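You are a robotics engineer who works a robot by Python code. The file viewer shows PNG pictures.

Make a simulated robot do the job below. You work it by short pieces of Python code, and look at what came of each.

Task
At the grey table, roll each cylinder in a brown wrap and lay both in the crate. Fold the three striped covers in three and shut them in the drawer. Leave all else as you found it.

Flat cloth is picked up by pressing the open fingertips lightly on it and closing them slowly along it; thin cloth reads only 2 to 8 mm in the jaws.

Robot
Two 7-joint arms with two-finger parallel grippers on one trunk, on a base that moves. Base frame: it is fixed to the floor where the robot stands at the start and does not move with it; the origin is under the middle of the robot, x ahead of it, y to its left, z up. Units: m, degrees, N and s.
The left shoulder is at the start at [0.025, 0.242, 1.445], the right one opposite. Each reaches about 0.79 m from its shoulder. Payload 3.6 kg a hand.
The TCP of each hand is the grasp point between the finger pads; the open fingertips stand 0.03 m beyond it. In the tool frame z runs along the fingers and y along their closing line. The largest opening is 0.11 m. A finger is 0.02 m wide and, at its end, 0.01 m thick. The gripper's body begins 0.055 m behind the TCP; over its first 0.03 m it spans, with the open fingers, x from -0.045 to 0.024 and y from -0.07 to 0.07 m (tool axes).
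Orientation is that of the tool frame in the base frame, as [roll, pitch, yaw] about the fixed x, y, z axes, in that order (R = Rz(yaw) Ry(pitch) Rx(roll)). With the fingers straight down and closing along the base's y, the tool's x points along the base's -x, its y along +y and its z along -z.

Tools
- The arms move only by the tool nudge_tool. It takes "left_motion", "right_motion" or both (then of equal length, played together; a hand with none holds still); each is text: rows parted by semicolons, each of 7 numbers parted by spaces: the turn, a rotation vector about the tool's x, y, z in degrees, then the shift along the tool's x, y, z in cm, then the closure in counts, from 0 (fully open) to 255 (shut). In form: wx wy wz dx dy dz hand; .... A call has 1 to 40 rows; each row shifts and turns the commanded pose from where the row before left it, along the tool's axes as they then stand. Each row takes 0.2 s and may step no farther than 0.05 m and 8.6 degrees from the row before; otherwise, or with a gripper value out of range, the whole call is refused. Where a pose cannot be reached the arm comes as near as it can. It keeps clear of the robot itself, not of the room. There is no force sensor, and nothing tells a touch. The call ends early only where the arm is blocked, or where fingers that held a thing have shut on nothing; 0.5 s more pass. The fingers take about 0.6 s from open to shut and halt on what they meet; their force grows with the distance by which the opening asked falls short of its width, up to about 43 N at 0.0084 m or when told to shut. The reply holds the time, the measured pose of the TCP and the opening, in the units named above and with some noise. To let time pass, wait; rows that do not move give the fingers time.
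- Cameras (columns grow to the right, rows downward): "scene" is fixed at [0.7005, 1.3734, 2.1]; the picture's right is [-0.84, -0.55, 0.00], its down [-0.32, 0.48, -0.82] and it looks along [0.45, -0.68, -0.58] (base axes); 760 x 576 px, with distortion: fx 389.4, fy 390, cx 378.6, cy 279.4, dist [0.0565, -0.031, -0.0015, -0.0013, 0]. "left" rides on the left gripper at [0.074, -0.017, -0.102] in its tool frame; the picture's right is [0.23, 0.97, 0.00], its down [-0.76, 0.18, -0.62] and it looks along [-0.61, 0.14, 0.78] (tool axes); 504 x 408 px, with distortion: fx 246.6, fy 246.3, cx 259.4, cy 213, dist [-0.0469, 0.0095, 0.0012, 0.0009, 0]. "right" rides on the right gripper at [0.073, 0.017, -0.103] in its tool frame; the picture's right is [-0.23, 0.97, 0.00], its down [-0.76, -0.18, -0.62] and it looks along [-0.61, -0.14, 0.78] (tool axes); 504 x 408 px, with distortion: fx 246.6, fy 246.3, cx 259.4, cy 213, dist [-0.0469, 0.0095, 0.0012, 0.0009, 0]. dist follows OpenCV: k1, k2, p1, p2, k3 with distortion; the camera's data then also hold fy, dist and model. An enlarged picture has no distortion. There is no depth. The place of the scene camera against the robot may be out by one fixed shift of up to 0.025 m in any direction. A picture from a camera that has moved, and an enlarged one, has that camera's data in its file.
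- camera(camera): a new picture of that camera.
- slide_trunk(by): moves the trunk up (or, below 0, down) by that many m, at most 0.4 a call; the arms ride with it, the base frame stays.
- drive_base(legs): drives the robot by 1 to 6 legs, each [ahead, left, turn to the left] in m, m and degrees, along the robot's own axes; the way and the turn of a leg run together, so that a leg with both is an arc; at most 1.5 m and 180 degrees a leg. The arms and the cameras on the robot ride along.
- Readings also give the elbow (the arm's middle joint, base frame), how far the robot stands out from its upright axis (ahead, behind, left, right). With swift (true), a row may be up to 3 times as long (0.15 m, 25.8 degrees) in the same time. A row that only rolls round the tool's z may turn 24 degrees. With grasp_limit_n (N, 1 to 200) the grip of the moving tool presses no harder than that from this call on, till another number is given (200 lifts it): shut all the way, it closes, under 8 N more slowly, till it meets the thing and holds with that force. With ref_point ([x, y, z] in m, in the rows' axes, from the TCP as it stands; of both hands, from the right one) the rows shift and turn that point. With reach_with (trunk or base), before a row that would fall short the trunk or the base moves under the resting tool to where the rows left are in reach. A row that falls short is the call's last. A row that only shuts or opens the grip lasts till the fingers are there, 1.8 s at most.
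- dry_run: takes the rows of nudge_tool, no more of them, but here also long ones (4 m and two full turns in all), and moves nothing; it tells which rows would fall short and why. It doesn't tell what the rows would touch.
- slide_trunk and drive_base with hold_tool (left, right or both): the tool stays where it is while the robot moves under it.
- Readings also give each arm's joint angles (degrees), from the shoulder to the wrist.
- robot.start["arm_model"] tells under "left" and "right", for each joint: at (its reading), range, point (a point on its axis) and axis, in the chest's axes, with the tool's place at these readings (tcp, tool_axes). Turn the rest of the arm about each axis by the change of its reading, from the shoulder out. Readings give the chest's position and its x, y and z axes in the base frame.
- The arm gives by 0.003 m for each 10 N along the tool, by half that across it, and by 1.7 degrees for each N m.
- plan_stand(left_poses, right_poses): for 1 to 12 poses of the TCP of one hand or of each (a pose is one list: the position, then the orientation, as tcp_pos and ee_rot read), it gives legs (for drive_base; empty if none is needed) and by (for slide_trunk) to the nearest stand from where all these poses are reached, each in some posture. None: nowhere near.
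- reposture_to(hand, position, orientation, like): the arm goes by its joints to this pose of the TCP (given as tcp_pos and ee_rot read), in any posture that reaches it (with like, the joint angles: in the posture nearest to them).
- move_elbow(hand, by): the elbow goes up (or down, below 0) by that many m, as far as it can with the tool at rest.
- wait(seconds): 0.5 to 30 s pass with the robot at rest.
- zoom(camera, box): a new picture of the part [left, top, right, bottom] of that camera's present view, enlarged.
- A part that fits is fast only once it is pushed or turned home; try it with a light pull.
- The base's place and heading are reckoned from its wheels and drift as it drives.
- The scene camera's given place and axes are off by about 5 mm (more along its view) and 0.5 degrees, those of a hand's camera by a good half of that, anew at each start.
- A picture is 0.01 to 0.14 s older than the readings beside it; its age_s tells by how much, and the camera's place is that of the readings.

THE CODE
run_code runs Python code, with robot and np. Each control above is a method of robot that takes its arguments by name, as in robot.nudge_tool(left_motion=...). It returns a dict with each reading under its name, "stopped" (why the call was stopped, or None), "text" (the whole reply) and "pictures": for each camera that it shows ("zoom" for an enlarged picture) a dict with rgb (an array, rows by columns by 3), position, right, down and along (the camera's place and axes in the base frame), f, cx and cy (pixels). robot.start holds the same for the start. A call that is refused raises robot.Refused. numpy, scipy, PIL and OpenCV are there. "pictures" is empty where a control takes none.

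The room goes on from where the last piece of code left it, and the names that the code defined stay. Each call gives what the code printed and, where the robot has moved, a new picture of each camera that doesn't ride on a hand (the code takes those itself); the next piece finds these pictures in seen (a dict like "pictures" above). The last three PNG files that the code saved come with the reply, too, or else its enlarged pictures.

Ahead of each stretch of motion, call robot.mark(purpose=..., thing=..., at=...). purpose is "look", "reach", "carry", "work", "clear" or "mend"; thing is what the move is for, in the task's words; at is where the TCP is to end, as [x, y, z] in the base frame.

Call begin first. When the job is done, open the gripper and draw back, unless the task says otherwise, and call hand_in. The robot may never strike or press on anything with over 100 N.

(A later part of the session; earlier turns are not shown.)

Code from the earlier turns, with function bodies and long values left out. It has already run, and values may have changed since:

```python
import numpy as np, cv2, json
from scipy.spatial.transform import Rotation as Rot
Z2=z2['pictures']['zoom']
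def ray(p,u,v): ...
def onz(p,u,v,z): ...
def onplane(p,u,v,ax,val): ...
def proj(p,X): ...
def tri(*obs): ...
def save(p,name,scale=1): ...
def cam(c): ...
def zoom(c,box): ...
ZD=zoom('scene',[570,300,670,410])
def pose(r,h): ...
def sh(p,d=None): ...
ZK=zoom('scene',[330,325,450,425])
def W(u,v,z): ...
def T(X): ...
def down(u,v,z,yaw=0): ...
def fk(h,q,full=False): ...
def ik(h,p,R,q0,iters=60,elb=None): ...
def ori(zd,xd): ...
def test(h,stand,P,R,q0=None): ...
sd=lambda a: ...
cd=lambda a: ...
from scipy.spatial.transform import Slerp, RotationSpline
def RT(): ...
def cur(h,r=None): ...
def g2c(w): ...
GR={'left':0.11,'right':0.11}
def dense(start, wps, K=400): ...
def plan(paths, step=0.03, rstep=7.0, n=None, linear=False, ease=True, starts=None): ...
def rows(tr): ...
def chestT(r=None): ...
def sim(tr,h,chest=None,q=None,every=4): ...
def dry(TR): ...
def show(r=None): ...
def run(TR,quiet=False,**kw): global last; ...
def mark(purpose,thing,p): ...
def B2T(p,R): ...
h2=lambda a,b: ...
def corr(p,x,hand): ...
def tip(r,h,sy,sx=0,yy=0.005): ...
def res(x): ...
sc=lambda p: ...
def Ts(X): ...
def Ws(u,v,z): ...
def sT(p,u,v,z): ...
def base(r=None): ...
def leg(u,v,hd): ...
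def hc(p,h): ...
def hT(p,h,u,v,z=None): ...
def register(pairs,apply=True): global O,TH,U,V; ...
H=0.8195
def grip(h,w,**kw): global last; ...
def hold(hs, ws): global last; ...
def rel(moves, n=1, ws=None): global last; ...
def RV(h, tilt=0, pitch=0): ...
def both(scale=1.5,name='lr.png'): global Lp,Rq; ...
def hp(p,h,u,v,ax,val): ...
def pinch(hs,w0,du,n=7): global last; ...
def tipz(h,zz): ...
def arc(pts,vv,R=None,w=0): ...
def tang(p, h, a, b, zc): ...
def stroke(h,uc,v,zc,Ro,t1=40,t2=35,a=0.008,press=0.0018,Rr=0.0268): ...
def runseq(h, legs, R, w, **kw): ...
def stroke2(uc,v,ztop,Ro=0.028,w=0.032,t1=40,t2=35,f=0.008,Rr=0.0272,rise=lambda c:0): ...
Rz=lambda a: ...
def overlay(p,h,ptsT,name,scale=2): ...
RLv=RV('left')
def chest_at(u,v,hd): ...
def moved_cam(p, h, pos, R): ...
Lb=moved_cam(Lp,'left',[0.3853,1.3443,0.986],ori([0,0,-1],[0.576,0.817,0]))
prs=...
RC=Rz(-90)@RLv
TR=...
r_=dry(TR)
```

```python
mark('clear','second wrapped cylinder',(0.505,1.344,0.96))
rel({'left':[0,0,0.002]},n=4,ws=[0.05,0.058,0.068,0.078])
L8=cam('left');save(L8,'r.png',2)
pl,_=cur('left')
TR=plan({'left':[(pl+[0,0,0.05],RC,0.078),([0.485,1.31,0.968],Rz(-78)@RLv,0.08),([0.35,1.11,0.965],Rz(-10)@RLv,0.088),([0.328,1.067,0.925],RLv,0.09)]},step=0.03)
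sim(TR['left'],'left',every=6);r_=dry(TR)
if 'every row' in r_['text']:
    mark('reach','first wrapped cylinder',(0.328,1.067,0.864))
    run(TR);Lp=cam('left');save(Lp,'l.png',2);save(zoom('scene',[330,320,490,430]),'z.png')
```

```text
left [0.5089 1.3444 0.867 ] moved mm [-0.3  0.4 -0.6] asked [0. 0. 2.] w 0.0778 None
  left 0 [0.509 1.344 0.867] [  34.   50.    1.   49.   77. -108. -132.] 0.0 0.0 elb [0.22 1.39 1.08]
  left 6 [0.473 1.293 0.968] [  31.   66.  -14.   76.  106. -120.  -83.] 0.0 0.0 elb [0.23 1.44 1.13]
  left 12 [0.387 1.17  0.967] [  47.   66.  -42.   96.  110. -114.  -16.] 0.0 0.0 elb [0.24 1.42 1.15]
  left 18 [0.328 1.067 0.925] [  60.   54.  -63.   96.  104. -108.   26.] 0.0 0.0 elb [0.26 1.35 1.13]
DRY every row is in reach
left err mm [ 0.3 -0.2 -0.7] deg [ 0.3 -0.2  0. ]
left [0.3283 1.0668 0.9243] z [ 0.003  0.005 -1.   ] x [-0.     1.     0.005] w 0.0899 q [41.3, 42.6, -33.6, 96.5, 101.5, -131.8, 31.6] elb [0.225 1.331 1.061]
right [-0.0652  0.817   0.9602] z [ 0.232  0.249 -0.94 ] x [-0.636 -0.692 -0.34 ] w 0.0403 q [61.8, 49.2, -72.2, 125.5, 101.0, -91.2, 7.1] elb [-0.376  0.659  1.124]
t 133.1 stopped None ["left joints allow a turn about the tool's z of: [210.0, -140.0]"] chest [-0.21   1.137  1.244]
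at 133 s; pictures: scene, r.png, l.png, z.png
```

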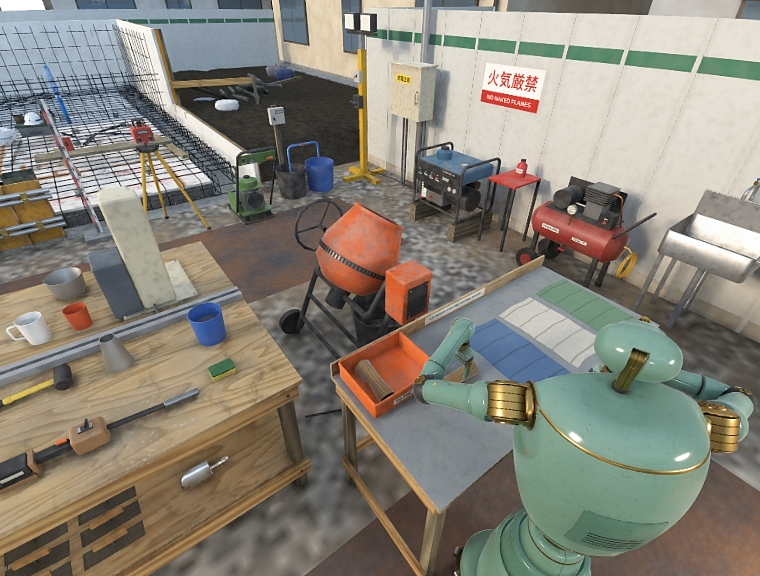

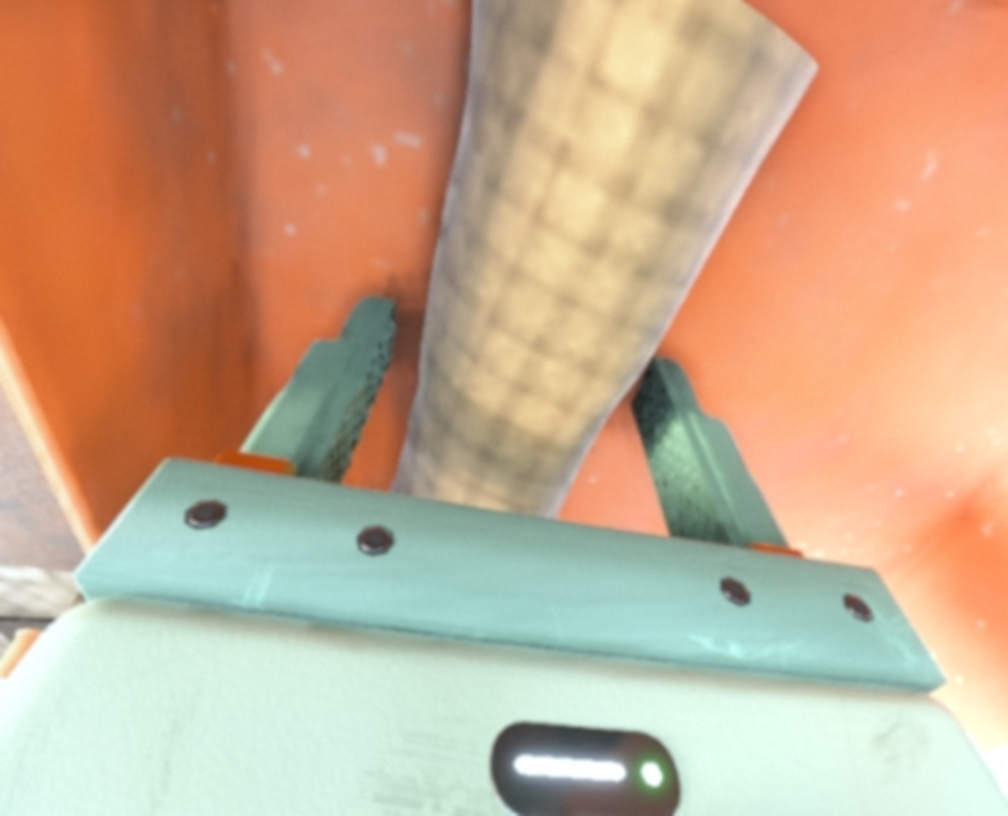

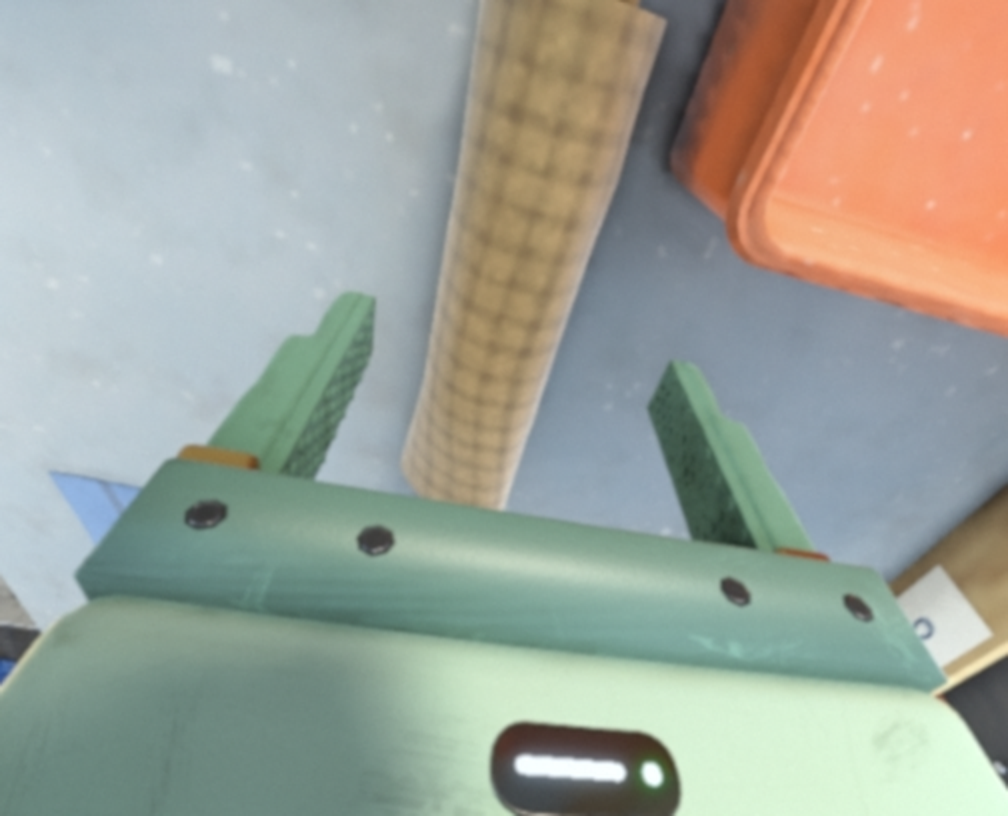

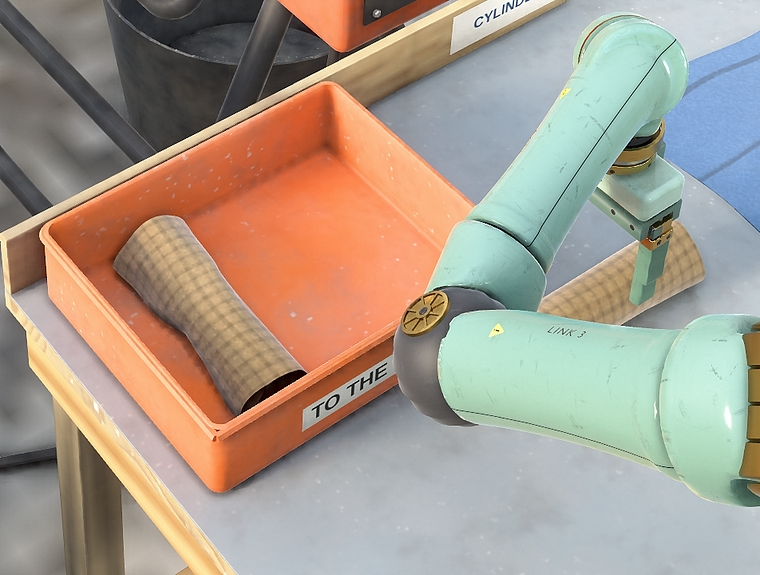

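```python
t_=tang(Lp,'l',(437,290),(570,310),H+0.028);print(t_,'end',hT(Lp,'l',*h2(668,18),H+0.028),hT(Lp,'l',*h2(401,465),H+0.02))
ub=t_[0]+0.004
TR=plan({'left':[([ub,1.066,0.895],RLv,0.086),([ub,1.066,0.864],RLv,0.082)]},step=0.018)
TR['left']+=[(np.array([ub,1.066,0.864]),RLv,w_) for w_ in(0.072,0.063,0.055,0.04,0.04)]
if abs(ub-0.328)<0.012:
    run(TR,grasp_limit_n=25);Lp=cam('left');save(Lp,'l.png',2)
```

```text
(np.float64(0.31787677082453963), np.float64(0.025074452400487543), [np.float64(1.0659579512349209), np.float64(1.0694841289493175)]) end [0.3448 1.1611 0.8475] [0.2861 0.9654 0.8395]
left err mm [ 0.3 -0.3  0.5] deg [-0.   0.2  0. ]
left [0.3222 1.0657 0.8645] z [-0.003 -0.    -1.   ] x [-0.  1. -0.] w 0.0515 q [35.1, 38.7, -32.3, 91.5, 88.8, -121.6, 21.6] elb [0.203 1.329 1.034]
right [-0.0654  0.817   0.96  ] z [ 0.232  0.249 -0.94 ] x [-0.636 -0.692 -0.34 ] w 0.0403 q [61.8, 49.2, -72.2, 125.5, 101.0, -91.2, 7.1] elb [-0.376  0.659  1.124]
t 136.7 stopped None ["left joints allow a turn about the tool's z of: [190.0, -150.0]"] chest [-0.21   1.137  1.244]
at 137 s; pictures: scene, l.png
```

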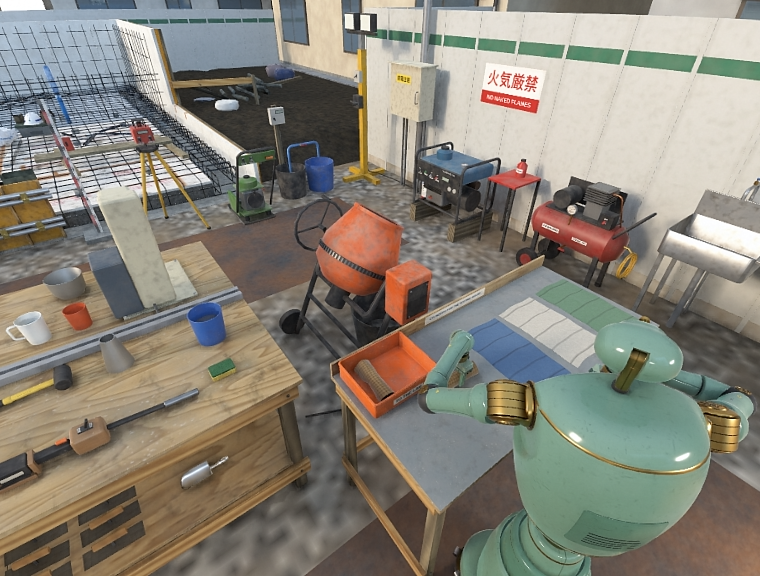

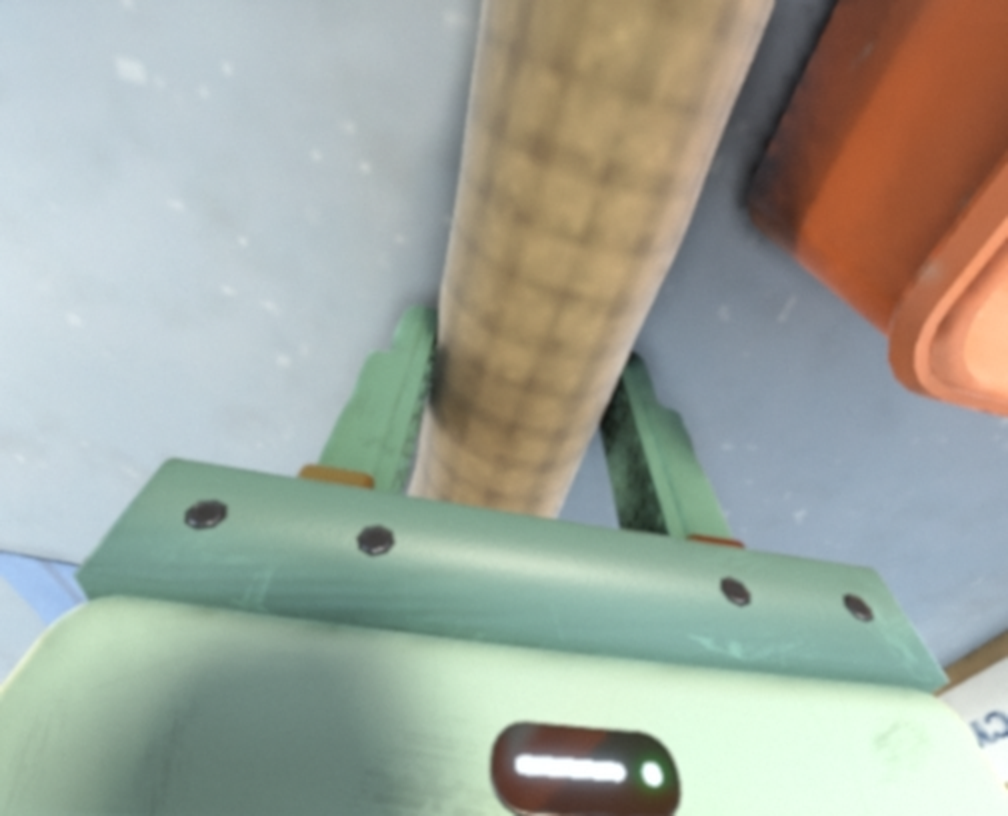

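```python
pl,_=cur('left')
TR=plan({'left':[(pl+[-0.003,0,0.06],RLv,0.04),(pl+[0.005,0.005,0.118],Rz(-4)@RLv,0.04),([0.49,1.18,0.985],Rz(-85)@RLv,0.04),([0.508,1.19,0.945],RC,0.04),([0.508,1.192,0.90],RC,0.04)]},step=0.025)
sim(TR['left'],'left',every=6);r_=dry(TR)
if 'every row' in r_['text']:
    mark('carry','first wrapped cylinder',(0.508,1.23,0.868))
    run(TR);Lp=cam('left');save(Lp,'l.png',2);save(zoom('scene',[345,325,445,410]),'z.png')
```

```text
left 0 [0.322 1.066 0.864] [  37.   40.  -36.   91.   90. -119.   22.] 0.0 0.0 elb [0.21 1.33 1.04]
  left 6 [0.327 1.071 0.983] [  62.   55.  -57.  101.  113. -120.   30.] 0.0 0.0 elb [0.26 1.35 1.14]
  left 12 [0.398 1.119 0.985] [  67.   61.  -61.   90.  113. -113.  -29.] 0.0 0.0 elb [0.27 1.38 1.17]
  left 18 [0.488 1.179 0.985] [  69.   60.  -59.   66.  111. -112.  -91.] 0.0 0.0 elb [0.27 1.37 1.18]
  left 23 [0.508 1.192 0.9  ] [  62.   53.  -55.   50.  101.  -99. -113.] 0.0 0.0 elb [0.26 1.34 1.14]
DRY every row is in reach
left err mm [-0.4  0.5 -2.2] deg [-0.   0.1  0.2]
left [0.5076 1.1925 0.8978] z [-0.002 -0.    -1.   ] x [ 1.     0.004 -0.002] w 0.0515 q [49.3, 40.5, -13.4, 50.5, 77.3, -116.5, -113.2] elb [0.243 1.31  1.088]
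right [-0.0647  0.8169  0.96  ] z [ 0.232  0.249 -0.94 ] x [-0.636 -0.692 -0.34 ] w 0.0403 q [61.7, 49.2, -72.2, 125.4, 100.9, -91.1, 7.0] elb [-0.377  0.659  1.125]
t 141.8 stopped None ["left joints allow a turn about the tool's z of: [60.0, -330.0]"] chest [-0.209  1.137  1.245]
at 142 s; pictures: scene, l.png, z.png
```

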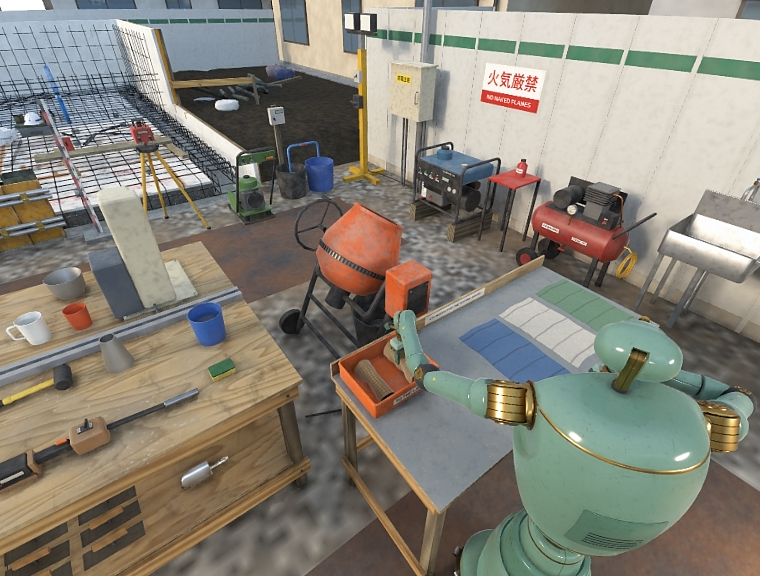

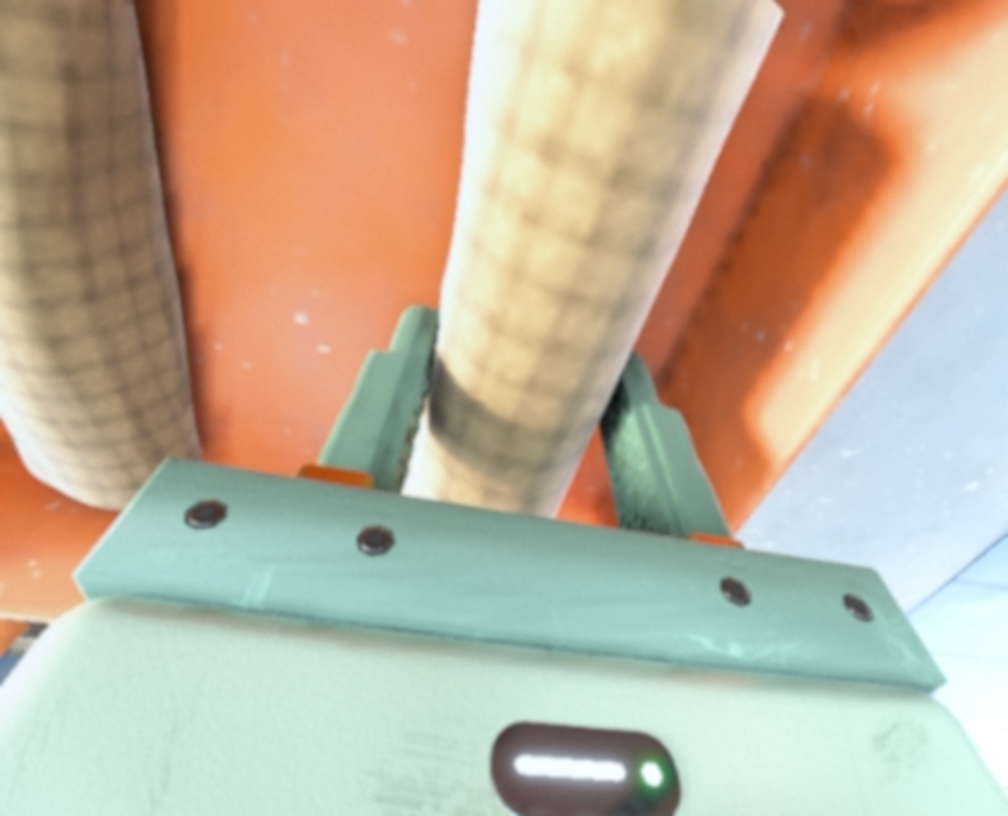

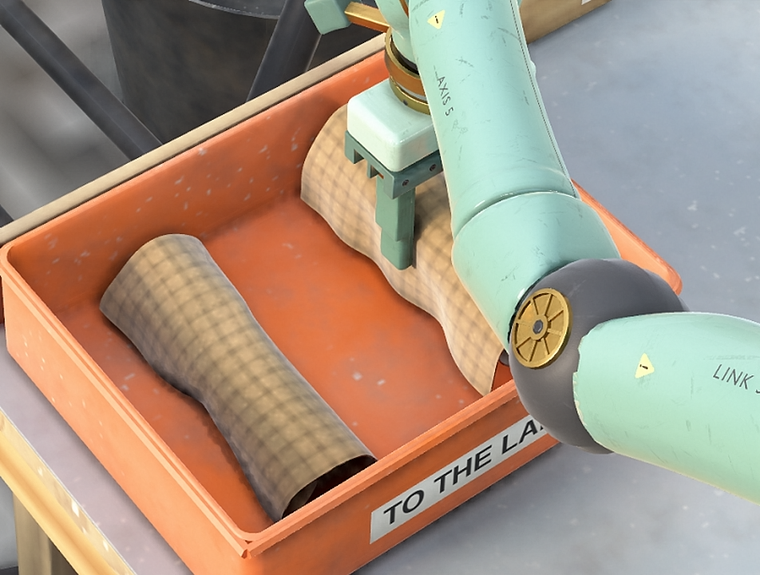

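```python
pl,_=cur('left')
TR=plan({'left':[([0.508,1.205,0.888],RC,0.04),([0.508,1.228,0.874],RC,0.04),([0.508,1.238,0.8655],RC,0.04)]},step=0.01)
run(TR);Lp=cam('left');save(Lp,'l.png',2);save(zoom('scene',[345,325,445,410]),'z.png')
```

```text
left err mm [ 0.2 -1.   2.2] deg [-0.1  0.2 -0.3]
left [0.5082 1.237  0.8677] z [-0.003 -0.002 -1.   ] x [ 1.    -0.005 -0.003] w 0.0515 q [44.3, 43.6, -11.8, 48.3, 76.3, -109.4, -121.6] elb [0.237 1.335 1.081]
right [-0.0651  0.8169  0.96  ] z [ 0.232  0.249 -0.94 ] x [-0.636 -0.692 -0.34 ] w 0.0403 q [61.7, 49.2, -72.2, 125.4, 100.8, -91.1, 7.0] elb [-0.377  0.659  1.125]
t 143.8 stopped None ["left joints allow a turn about the tool's z of: [50.0, -330.0]"] chest [-0.21   1.137  1.245]
at 144 s; pictures: scene, l.png, z.png
```

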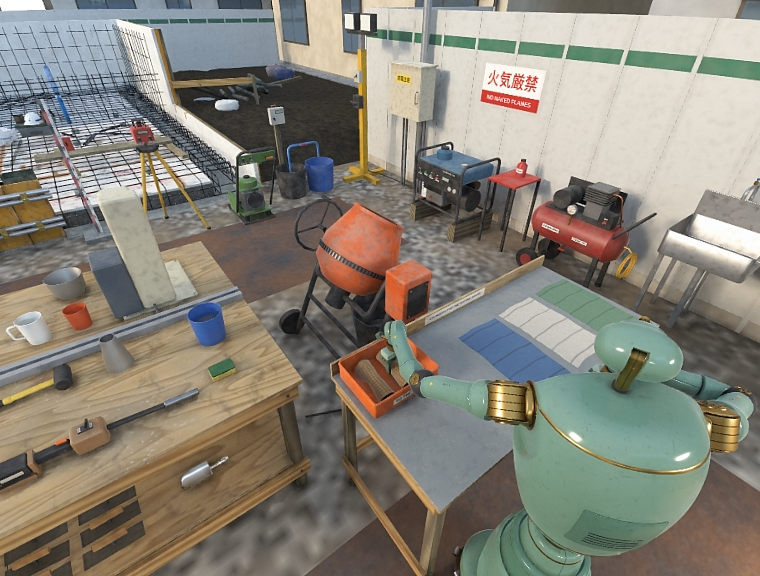

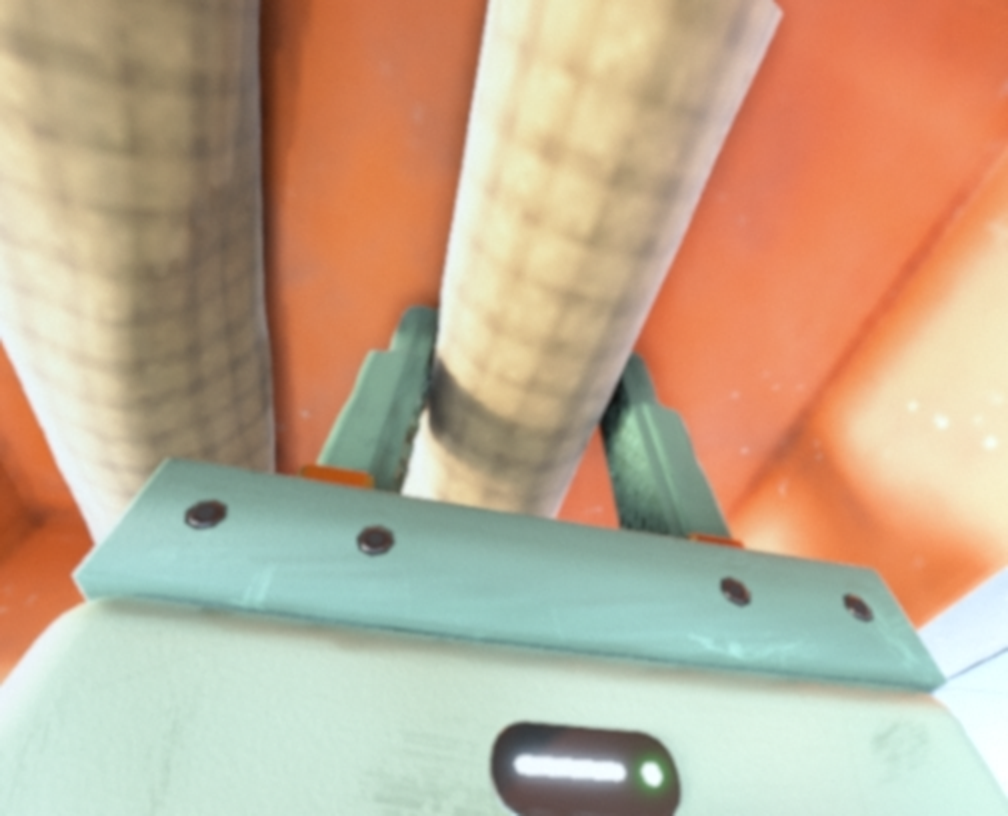

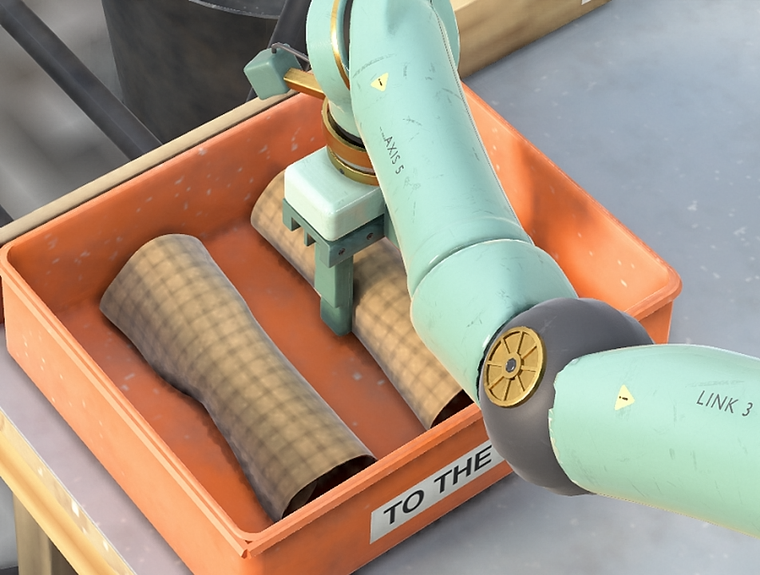

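```python
mark('clear','first wrapped cylinder',(0.50,1.23,0.96))
rel({'left':[0,0,0.0015]},n=4,ws=[0.05,0.058,0.068,0.078])
def R2T(p,R):
    bu,bv,bh=base();return np.array([bu,bv,0])+Rz(bh)@np.array(p,float),Rz(bh)@R
pl,_=cur('left');pr,rr=cur('right')
tl,rl=R2T([0.45,0.10,0.935],RV('left'));tr_,rr2=R2T([0.45,-0.10,0.932],RV('right'))
Sl=Slerp([0,1],Rot.from_matrix([RC,rl]));Sr=Slerp([0,1],Rot.from_matrix([rr,rr2]))
TR=plan({'left':[(pl+[0,0,0.055],RC,0.078),(pl+[-0.04,-0.03,0.11],Sl(0.1).as_matrix(),0.07),([0.30,1.04,0.975],Sl(0.7).as_matrix(),0.045),(tl,rl,0.032)],
 'right':[(pr+(tr_-pr)*f,Sr(f).as_matrix(),w_) for f,w_ in((0.1,0.04),(0.25,0.04),(0.7,0.036),(1,0.032))]},step=0.032)
for h in TR:sim(TR[h],h,every=6)
r_=dry(TR)
if 'every row' in r_['text']:
    run(TR,grasp_limit_n=200);save(zoom('scene',[335,325,445,420]),'z.png')
```

```text
left [0.5088 1.2377 0.8672] moved mm [ 0.6  0.7 -0.5] asked [0.  0.  1.5] w 0.0778 None
  left 0 [0.509 1.238 0.867] [  44.   44.  -13.   48.   77. -108. -122.] 0.0 0.0 elb [0.24 1.34 1.08]
  left 6 [0.452 1.193 0.977] [  47.   59.  -30.   80.  108. -124.  -79.] 0.0 0.0 elb [0.25 1.39 1.13]
  left 12 [0.321 1.06  0.975] [  65.   54.  -63.  100.  112. -116.  -27.] 0.0 0.0 elb [0.27 1.34 1.15]
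  left 18 [0.181 0.942 0.945] [  76.   33.  -84.  101.  107. -108.   10.] 0.0 0.0 elb [0.26 1.22 1.15]
  left 20 [0.156 0.924 0.935] [  76.   28.  -86.   99.  105. -106.   15.] 0.0 0.0 elb [0.25 1.2  1.15]
  right 0 [-0.065  0.817  0.96 ] [ 62.  49. -73. 125. 101. -91.   7.] 0.0 0.0 elb [-0.38  0.66  1.13]
  right 6 [-0.04   0.805  0.951] [ 68.  43. -78. 118. 102. -95.  10.] 0.0 0.0 elb [-0.34  0.66  1.13]
  right 12 [-0.011  0.792  0.942] [  73.   36.  -83.  109.  103. -100.   13.] 0.0 0.0 elb [-0.29  0.66  1.14]
  right 18 [0.014 0.781 0.933] [  77.   29.  -87.  100.  105. -103.   13.] 0.0 0.0 elb [-0.25  0.67  1.15]
  right 20 [0.018 0.779 0.932] [  77.   28.  -88.   99.  105. -104.   14.] 0.0 0.0 elb [-0.25  0.67  1.15]
DRY every row is in reach
left err mm [-0.1 -0.1 -0.5] deg [ 0.1 -0.3  0.2]
right err mm [ 0.4 -0.1  0. ] deg [-0.1 -0.2 -0. ]
left [0.1564 0.9235 0.9345] z [ 0.005  0.003 -1.   ] x [0.688 0.725 0.005] w 0.0325 q [54.8, 21.6, -58.1, 99.2, 104.5, -136.4, 22.7] elb [0.205 1.2   1.058]
right [0.0187 0.7789 0.932 ] z [ 0.004 -0.001 -1.   ] x [-0.691 -0.723 -0.002] w 0.0313 q [73.3, 27.8, -83.1, 99.1, 104.5, -108.4, 14.7] elb [-0.253  0.676  1.136]
t 150.4 stopped None ["left joints allow a turn about the tool's z of: [200.0, -150.0]", "right joints allow a turn about the tool's z of: [160.0, -190.0]"] chest [-0.21   1.137  1.245]
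at 150 s; pictures: scene, z.png
```

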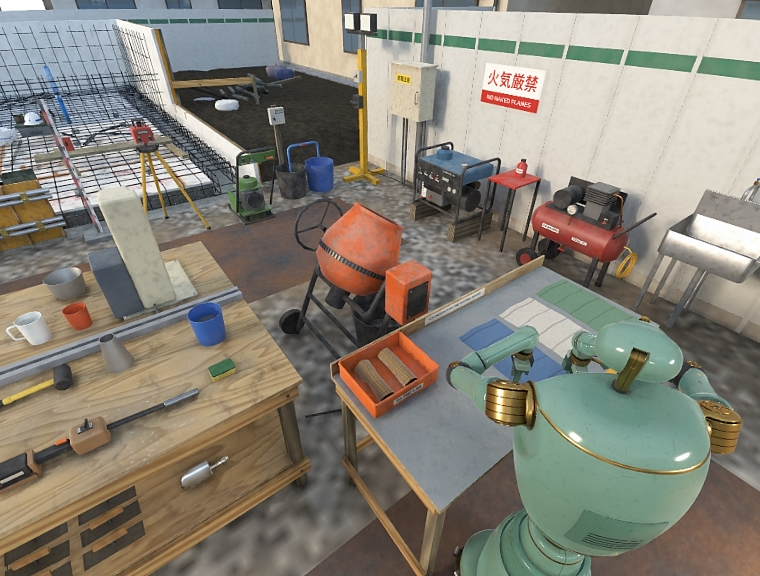

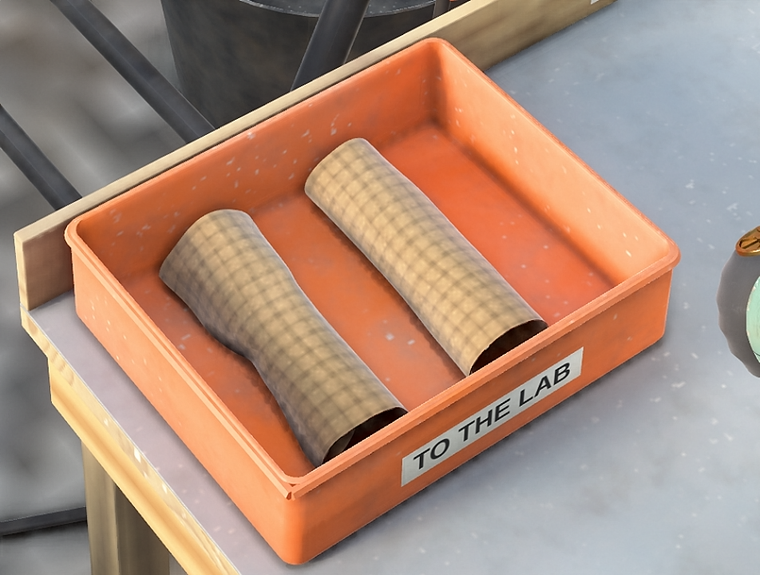

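```python
lg=leg(-0.345,0.755,0);print(lg)
mark('reach','blue cover',(0.105,0.755,0.93))
last=robot.drive_base(legs=[lg]);show();print(base())
HIST=[]
def both():
    global Lp,Rq
    Lp=cam('left');Rq=cam('right');HIST.append((Lp,Rq,last))
    save(Lp,'l.png',2);save(Rq,'r.png',2)
both();save(zoom('scene',[440,280,660,440]),'z.png')
```

```text
[0.05346992721886258, -0.428049378325305, 43.69364323184314]
left [0.1046 0.8427 0.9346] z [ 0.002  0.003 -1.   ] x [0.005 1.    0.003] w 0.0325 q [54.8, 21.6, -58.1, 99.2, 104.5, -136.4, 22.6] elb [-0.05   1.077  1.059]
right [0.1032 0.6431 0.9318] z [ 0.002  0.002 -1.   ] x [-0.007 -1.    -0.002] w 0.0313 q [73.3, 27.8, -83.0, 99.1, 104.5, -108.4, 14.7] elb [-0.024  0.382  1.136]
t 153.2 stopped None [] chest [-0.309  0.747  1.245]
(np.float64(-0.34442131766631895), np.float64(0.7450027300950982), np.float64(-0.49364323184314074))
at 153 s; pictures: scene, l.png, r.png, z.png
```

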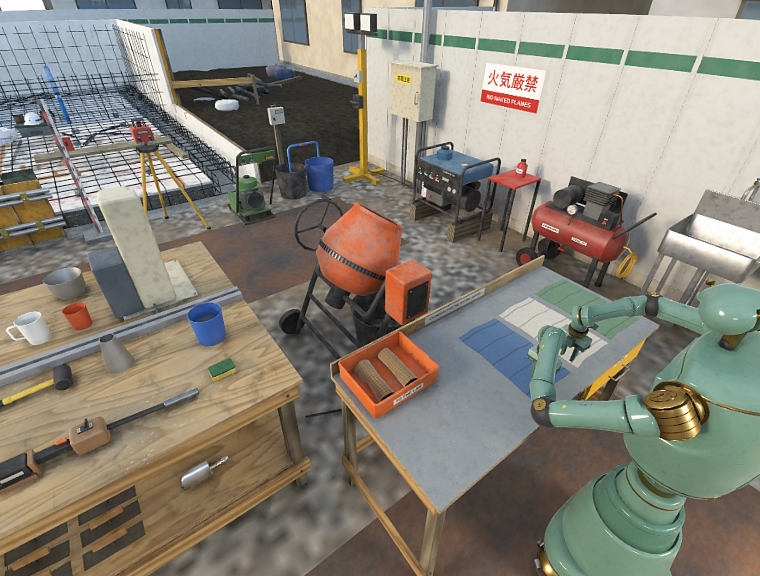

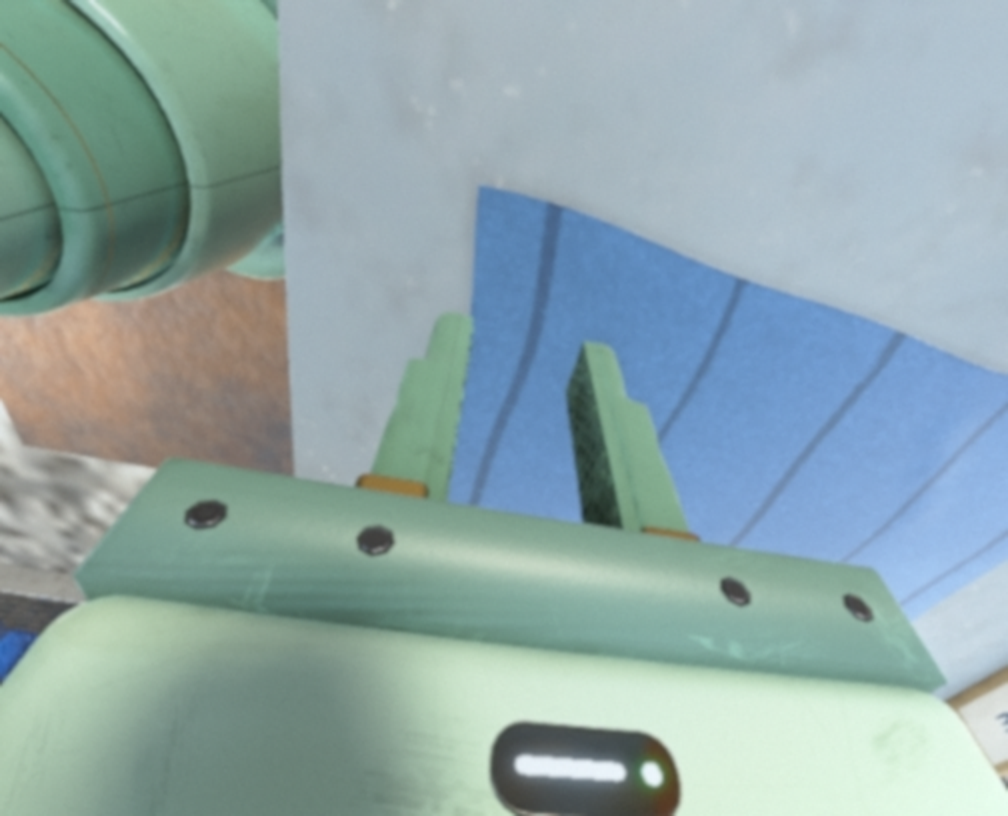

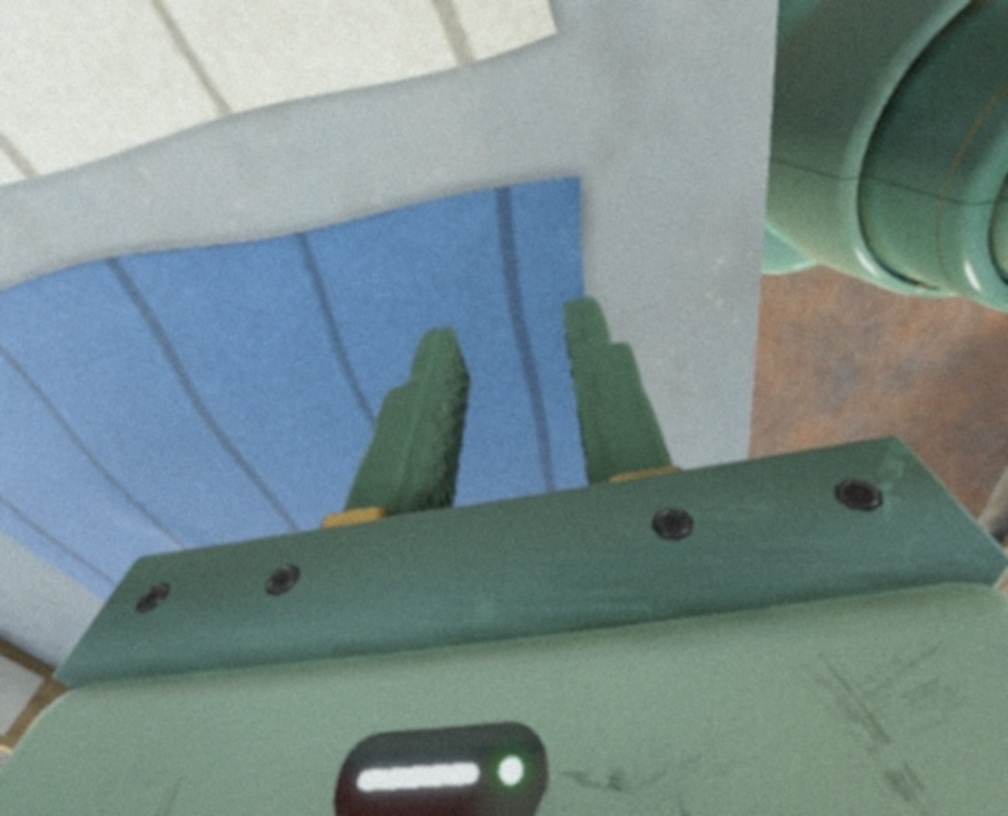

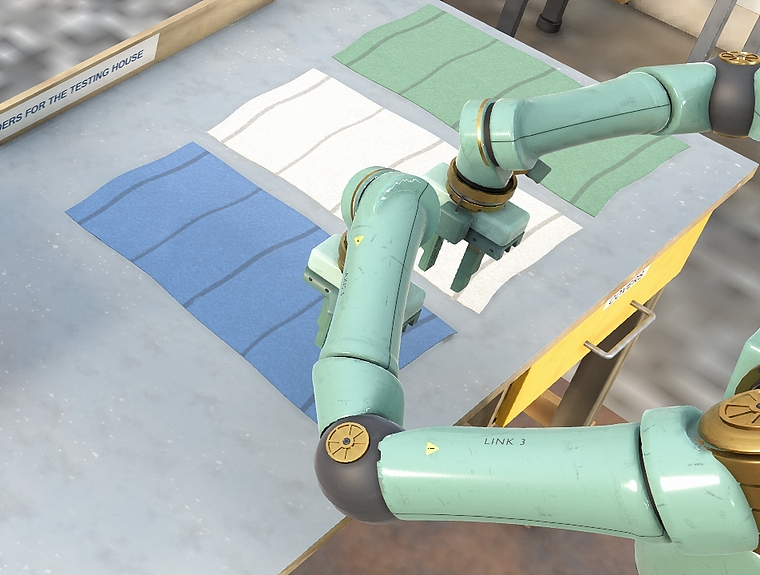

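```python
FS={'bNL':sT(Z2,297,478,H+.001),'bNR':sT(ZD,131,383,H+.001),'wNL':sT(ZD,165,354,H+.001),'wNR':sT(ZD,320,226,H+.001),'gNL':sT(ZD,339,209,H+.001),'gNR':sT(ZD,483,103,H+.001),
 'w1L':sT(ZD,128,331,H+.001),'w2L':sT(ZD,34,262,H+.001),'b3L':sT(Z2,167,362,H+.001),'b2L':sT(Z2,219,409,H+.001)}
ob=[('bNL',Lp,'l',481,186),('b2L',Lp,'l',742,280),('bNR',Rq,'r',580,177),('wNL',Rq,'r',556,34),('w1L',Rq,'r',466,63),('w2L',Rq,'r',226,114)]
register([(FS[n],onz(hc(p,h),*h2(a,b),H+.001)) for n,p,h,a,b in ob]);print(base());show()
for h,k,p,px in(('left','l',Lp,(530,331)),('right','r',Rq,(503,316))):
    c,R_=cur(h);X=hp(p,k,*h2(*px),2,c[2]-0.03);print(h,'tip seen in tool axes',R_.T@(X-c))
print('edge',hT(Lp,'l',*h2(279,20)),hT(Lp,'l',*h2(293,450)),hT(Rq,'r',*h2(777,20)),hT(Rq,'r',*h2(750,440)))
print('near edge L',[hT(Lp,'l',*h2(*a),H+.001) for a in[(481,186),(475,250),(471,310)]],'R',[hT(Rq,'r',*h2(*a),H+.001) for a in[(580,177),(582,240),(584,295)]])
```

```text
th -20.07843525866601 o [ 0.3516 -0.584 ] res mm [[0.6, 1.3], [-1.5, -1.2], [0.7, -1.3], [-0.4, 1.5], [0.3, 0.5], [0.3, -0.7]]
(np.float64(-0.34212318097553684), np.float64(0.7592180417333003), np.float64(-0.7215647413339923))
left [0.1073 0.8551 0.9346] z [ 0.002  0.003 -1.   ] x [0.009 1.    0.003] w 0.0325 q [54.8, 21.6, -58.1, 99.2, 104.5, -136.4, 22.6] elb [-0.047  1.09   1.059]
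right [0.105  0.6555 0.9318] z [ 0.002  0.002 -1.   ] x [-0.011 -1.    -0.002] w 0.0313 q [73.3, 27.8, -83.0, 99.1, 104.5, -108.4, 14.7] elb [-0.024  0.395  1.136]
t 153.2 stopped None [] chest [-0.306  0.761  1.245]
left tip seen in tool axes [ 0.0134 -0.0041  0.03  ]
right tip seen in tool axes [ 0.0076 -0.0023  0.03  ]
edge [0.0026 0.9235 0.8195] [-0.0026  0.7215  0.8195] [-0.0007  0.6002  0.8195] [0.0016 0.7951 0.8195]
near edge L [array([0.0802, 0.8853, 0.8205]), array([0.0822, 0.8592, 0.8205]), array([0.085 , 0.8311, 0.8205])] R [array([0.0741, 0.6344, 0.8205]), array([0.0775, 0.6594, 0.8205]), array([0.0807, 0.6846, 0.8205])]
at 153 s; pictures: none, as the robot has not moved
```

```python
BIAS={'left':np.array([0.0034,-0.0041,0]),'right':np.array([-0.0024,-0.0023,0])}
def cmd(h,X,R): return np.array(X,float)-R@BIAS[h]
ZC_={'left':0.8537,'right':0.8506}
CMD={}
def go(paths,**kw):
    # plan from the tracked commanded pose; run; keep tracking
    rk={k:kw.pop(k) for k in list(kw) if k in('grasp_limit_n','quiet')};chk=kw.pop('check',True)
    st={h:CMD[h] for h in paths if h in CMD}
    TR=plan(paths,starts=st,**kw)
    if chk and len(next(iter(TR.values())))<=41:
        r=robot.dry_run(**{h+'_motion':';'.join(rows(t)) for h,t in TR.items()})
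        if 'every row' not in r['text']: print('NOT RUN',r['text']);return None
    run(TR,**rk)
    for h in TR:CMD[h]=TR[h][-1]
    return TR
def sync():
    for h in('left','right'):CMD[h]=(*cur(h),GR[h])
def touch(tg,w=0.032,press=0.002,R=None):
    paths={}
    for h,(u_,v_) in tg.items():
        Rh=RV(h) if R is None else R[h]
        p=cmd(h,[u_,v_,ZC_[h]-press],Rh);paths[h]=[(p+[0,0,0.02],Rh,w),(p,Rh,w)]
    return go(paths,step=0.02)
sync()
mark('reach','blue cover',(0.10,0.76,0.85))
touch({'left':(0.102,0.860),'right':(0.0975,0.659)});both()
```

```text
left err mm [-0.3 -0.9  1. ] deg [ 0.  -0.2  0.1]
right err mm [-0.4 -0.9  1.5] deg [-0.  -0.1 -0. ]
left [0.1058 0.8557 0.8527] z [ 0.003  0.    -1.   ] x [-0.001  1.     0.   ] w 0.0316 q [44.0, 18.5, -54.8, 91.4, 84.3, -124.1, 6.7] elb [-0.083  1.075  1.015]
right [0.0948 0.6557 0.8501] z [ 0.002 -0.    -1.   ] x [-0. -1. -0.] w 0.0313 q [63.7, 25.8, -84.3, 92.9, 91.4, -99.7, 7.4] elb [-0.042  0.405  1.09 ]
t 155.4 stopped None ["left joints allow a turn about the tool's z of: [180.0, -180.0]", "right joints allow a turn about the tool's z of: [160.0, -180.0]"] chest [-0.307  0.76   1.245]
at 155 s; pictures: scene, l.png, r.png
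```

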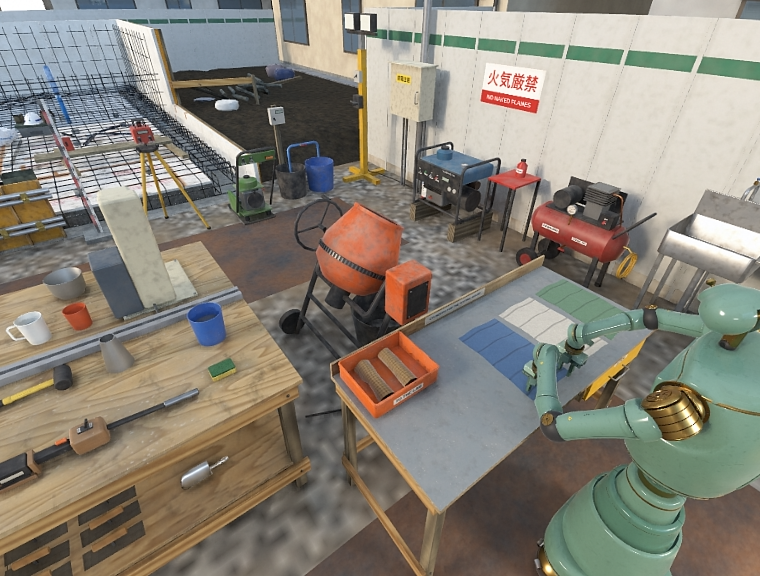

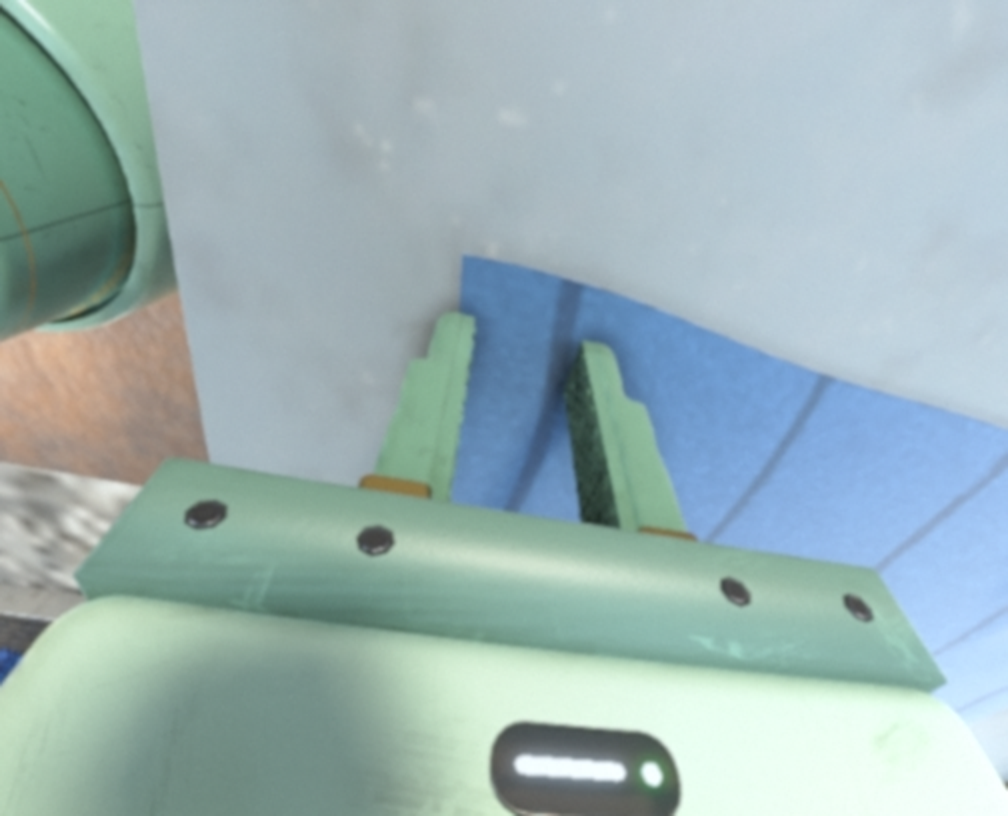

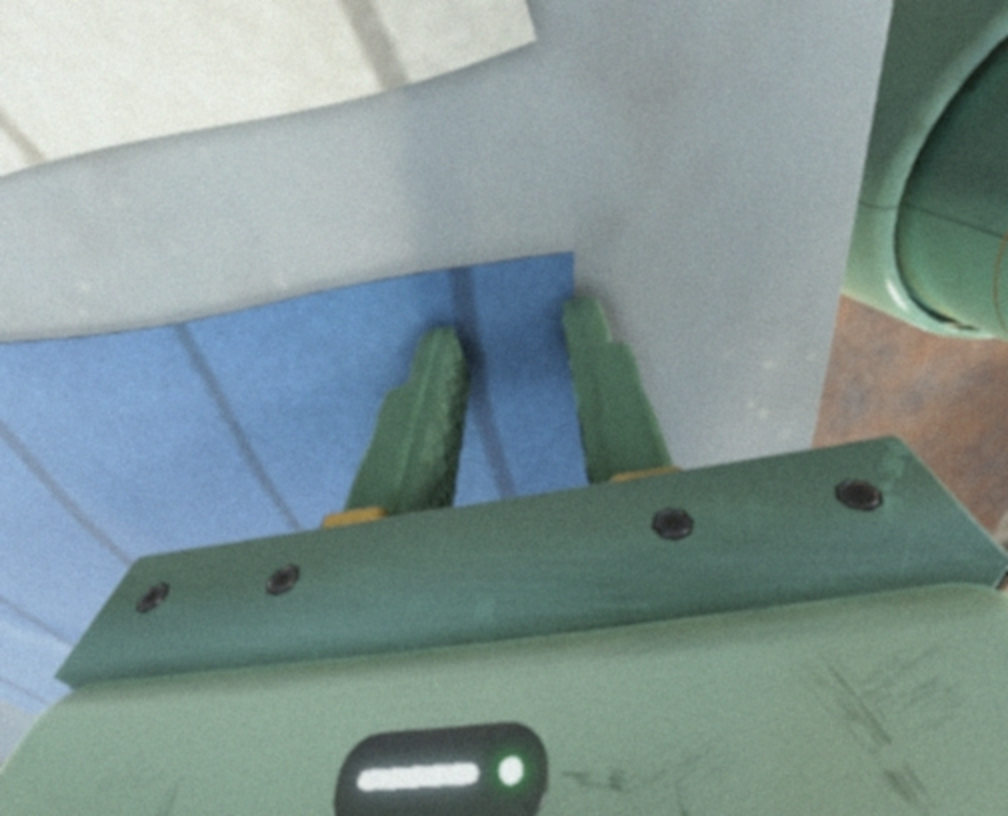

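```python
def pinch2(hs,w0,du=0,dz=None,n=6):
    ws=list(np.linspace(w0,0,n+1)[1:])+[0];TR={}
    for h in hs:
        p,R_,w=CMD[h];d=np.array([du,0,(dz or {}).get(h,0)])
        TR[h]=[CMD[h]]+[(p+d*np.array([min(1,(i+1)/n),0,1]),R_,w_) for i,w_ in enumerate(ws)]
    run(TR)
    for h in TR:CMD[h]=TR[h][-1]
mark('work','blue cover',(0.10,0.76,0.85))
pinch2(['left','right'],0.032,dz={'left':-0.0007});both()
```

```text
left err mm [-0.1 -0.9  1.7] deg [ 0.2 -0.  -0. ]
right err mm [-0.5 -0.5  1.7] deg [ 0.1 -0.3  0.3]
left [0.106  0.8557 0.8527] z [ 0.     0.003 -1.   ] x [0.    1.    0.003] w 0.0 q [44.2, 18.3, -54.9, 91.1, 84.6, -124.3, 6.7] elb [-0.081  1.074  1.015]
right [0.0947 0.6561 0.8503] z [ 0.005  0.002 -1.   ] x [ 0.005 -1.    -0.002] w 0.0 q [63.7, 25.9, -84.3, 93.0, 91.2, -99.6, 7.1] elb [-0.042  0.405  1.09 ]
t 157.9 stopped None ["left joints allow a turn about the tool's z of: [180.0, -180.0]", "right joints allow a turn about the tool's z of: [160.0, -180.0]"] chest [-0.308  0.76   1.245]
at 158 s; pictures: scene, l.png, r.png
```

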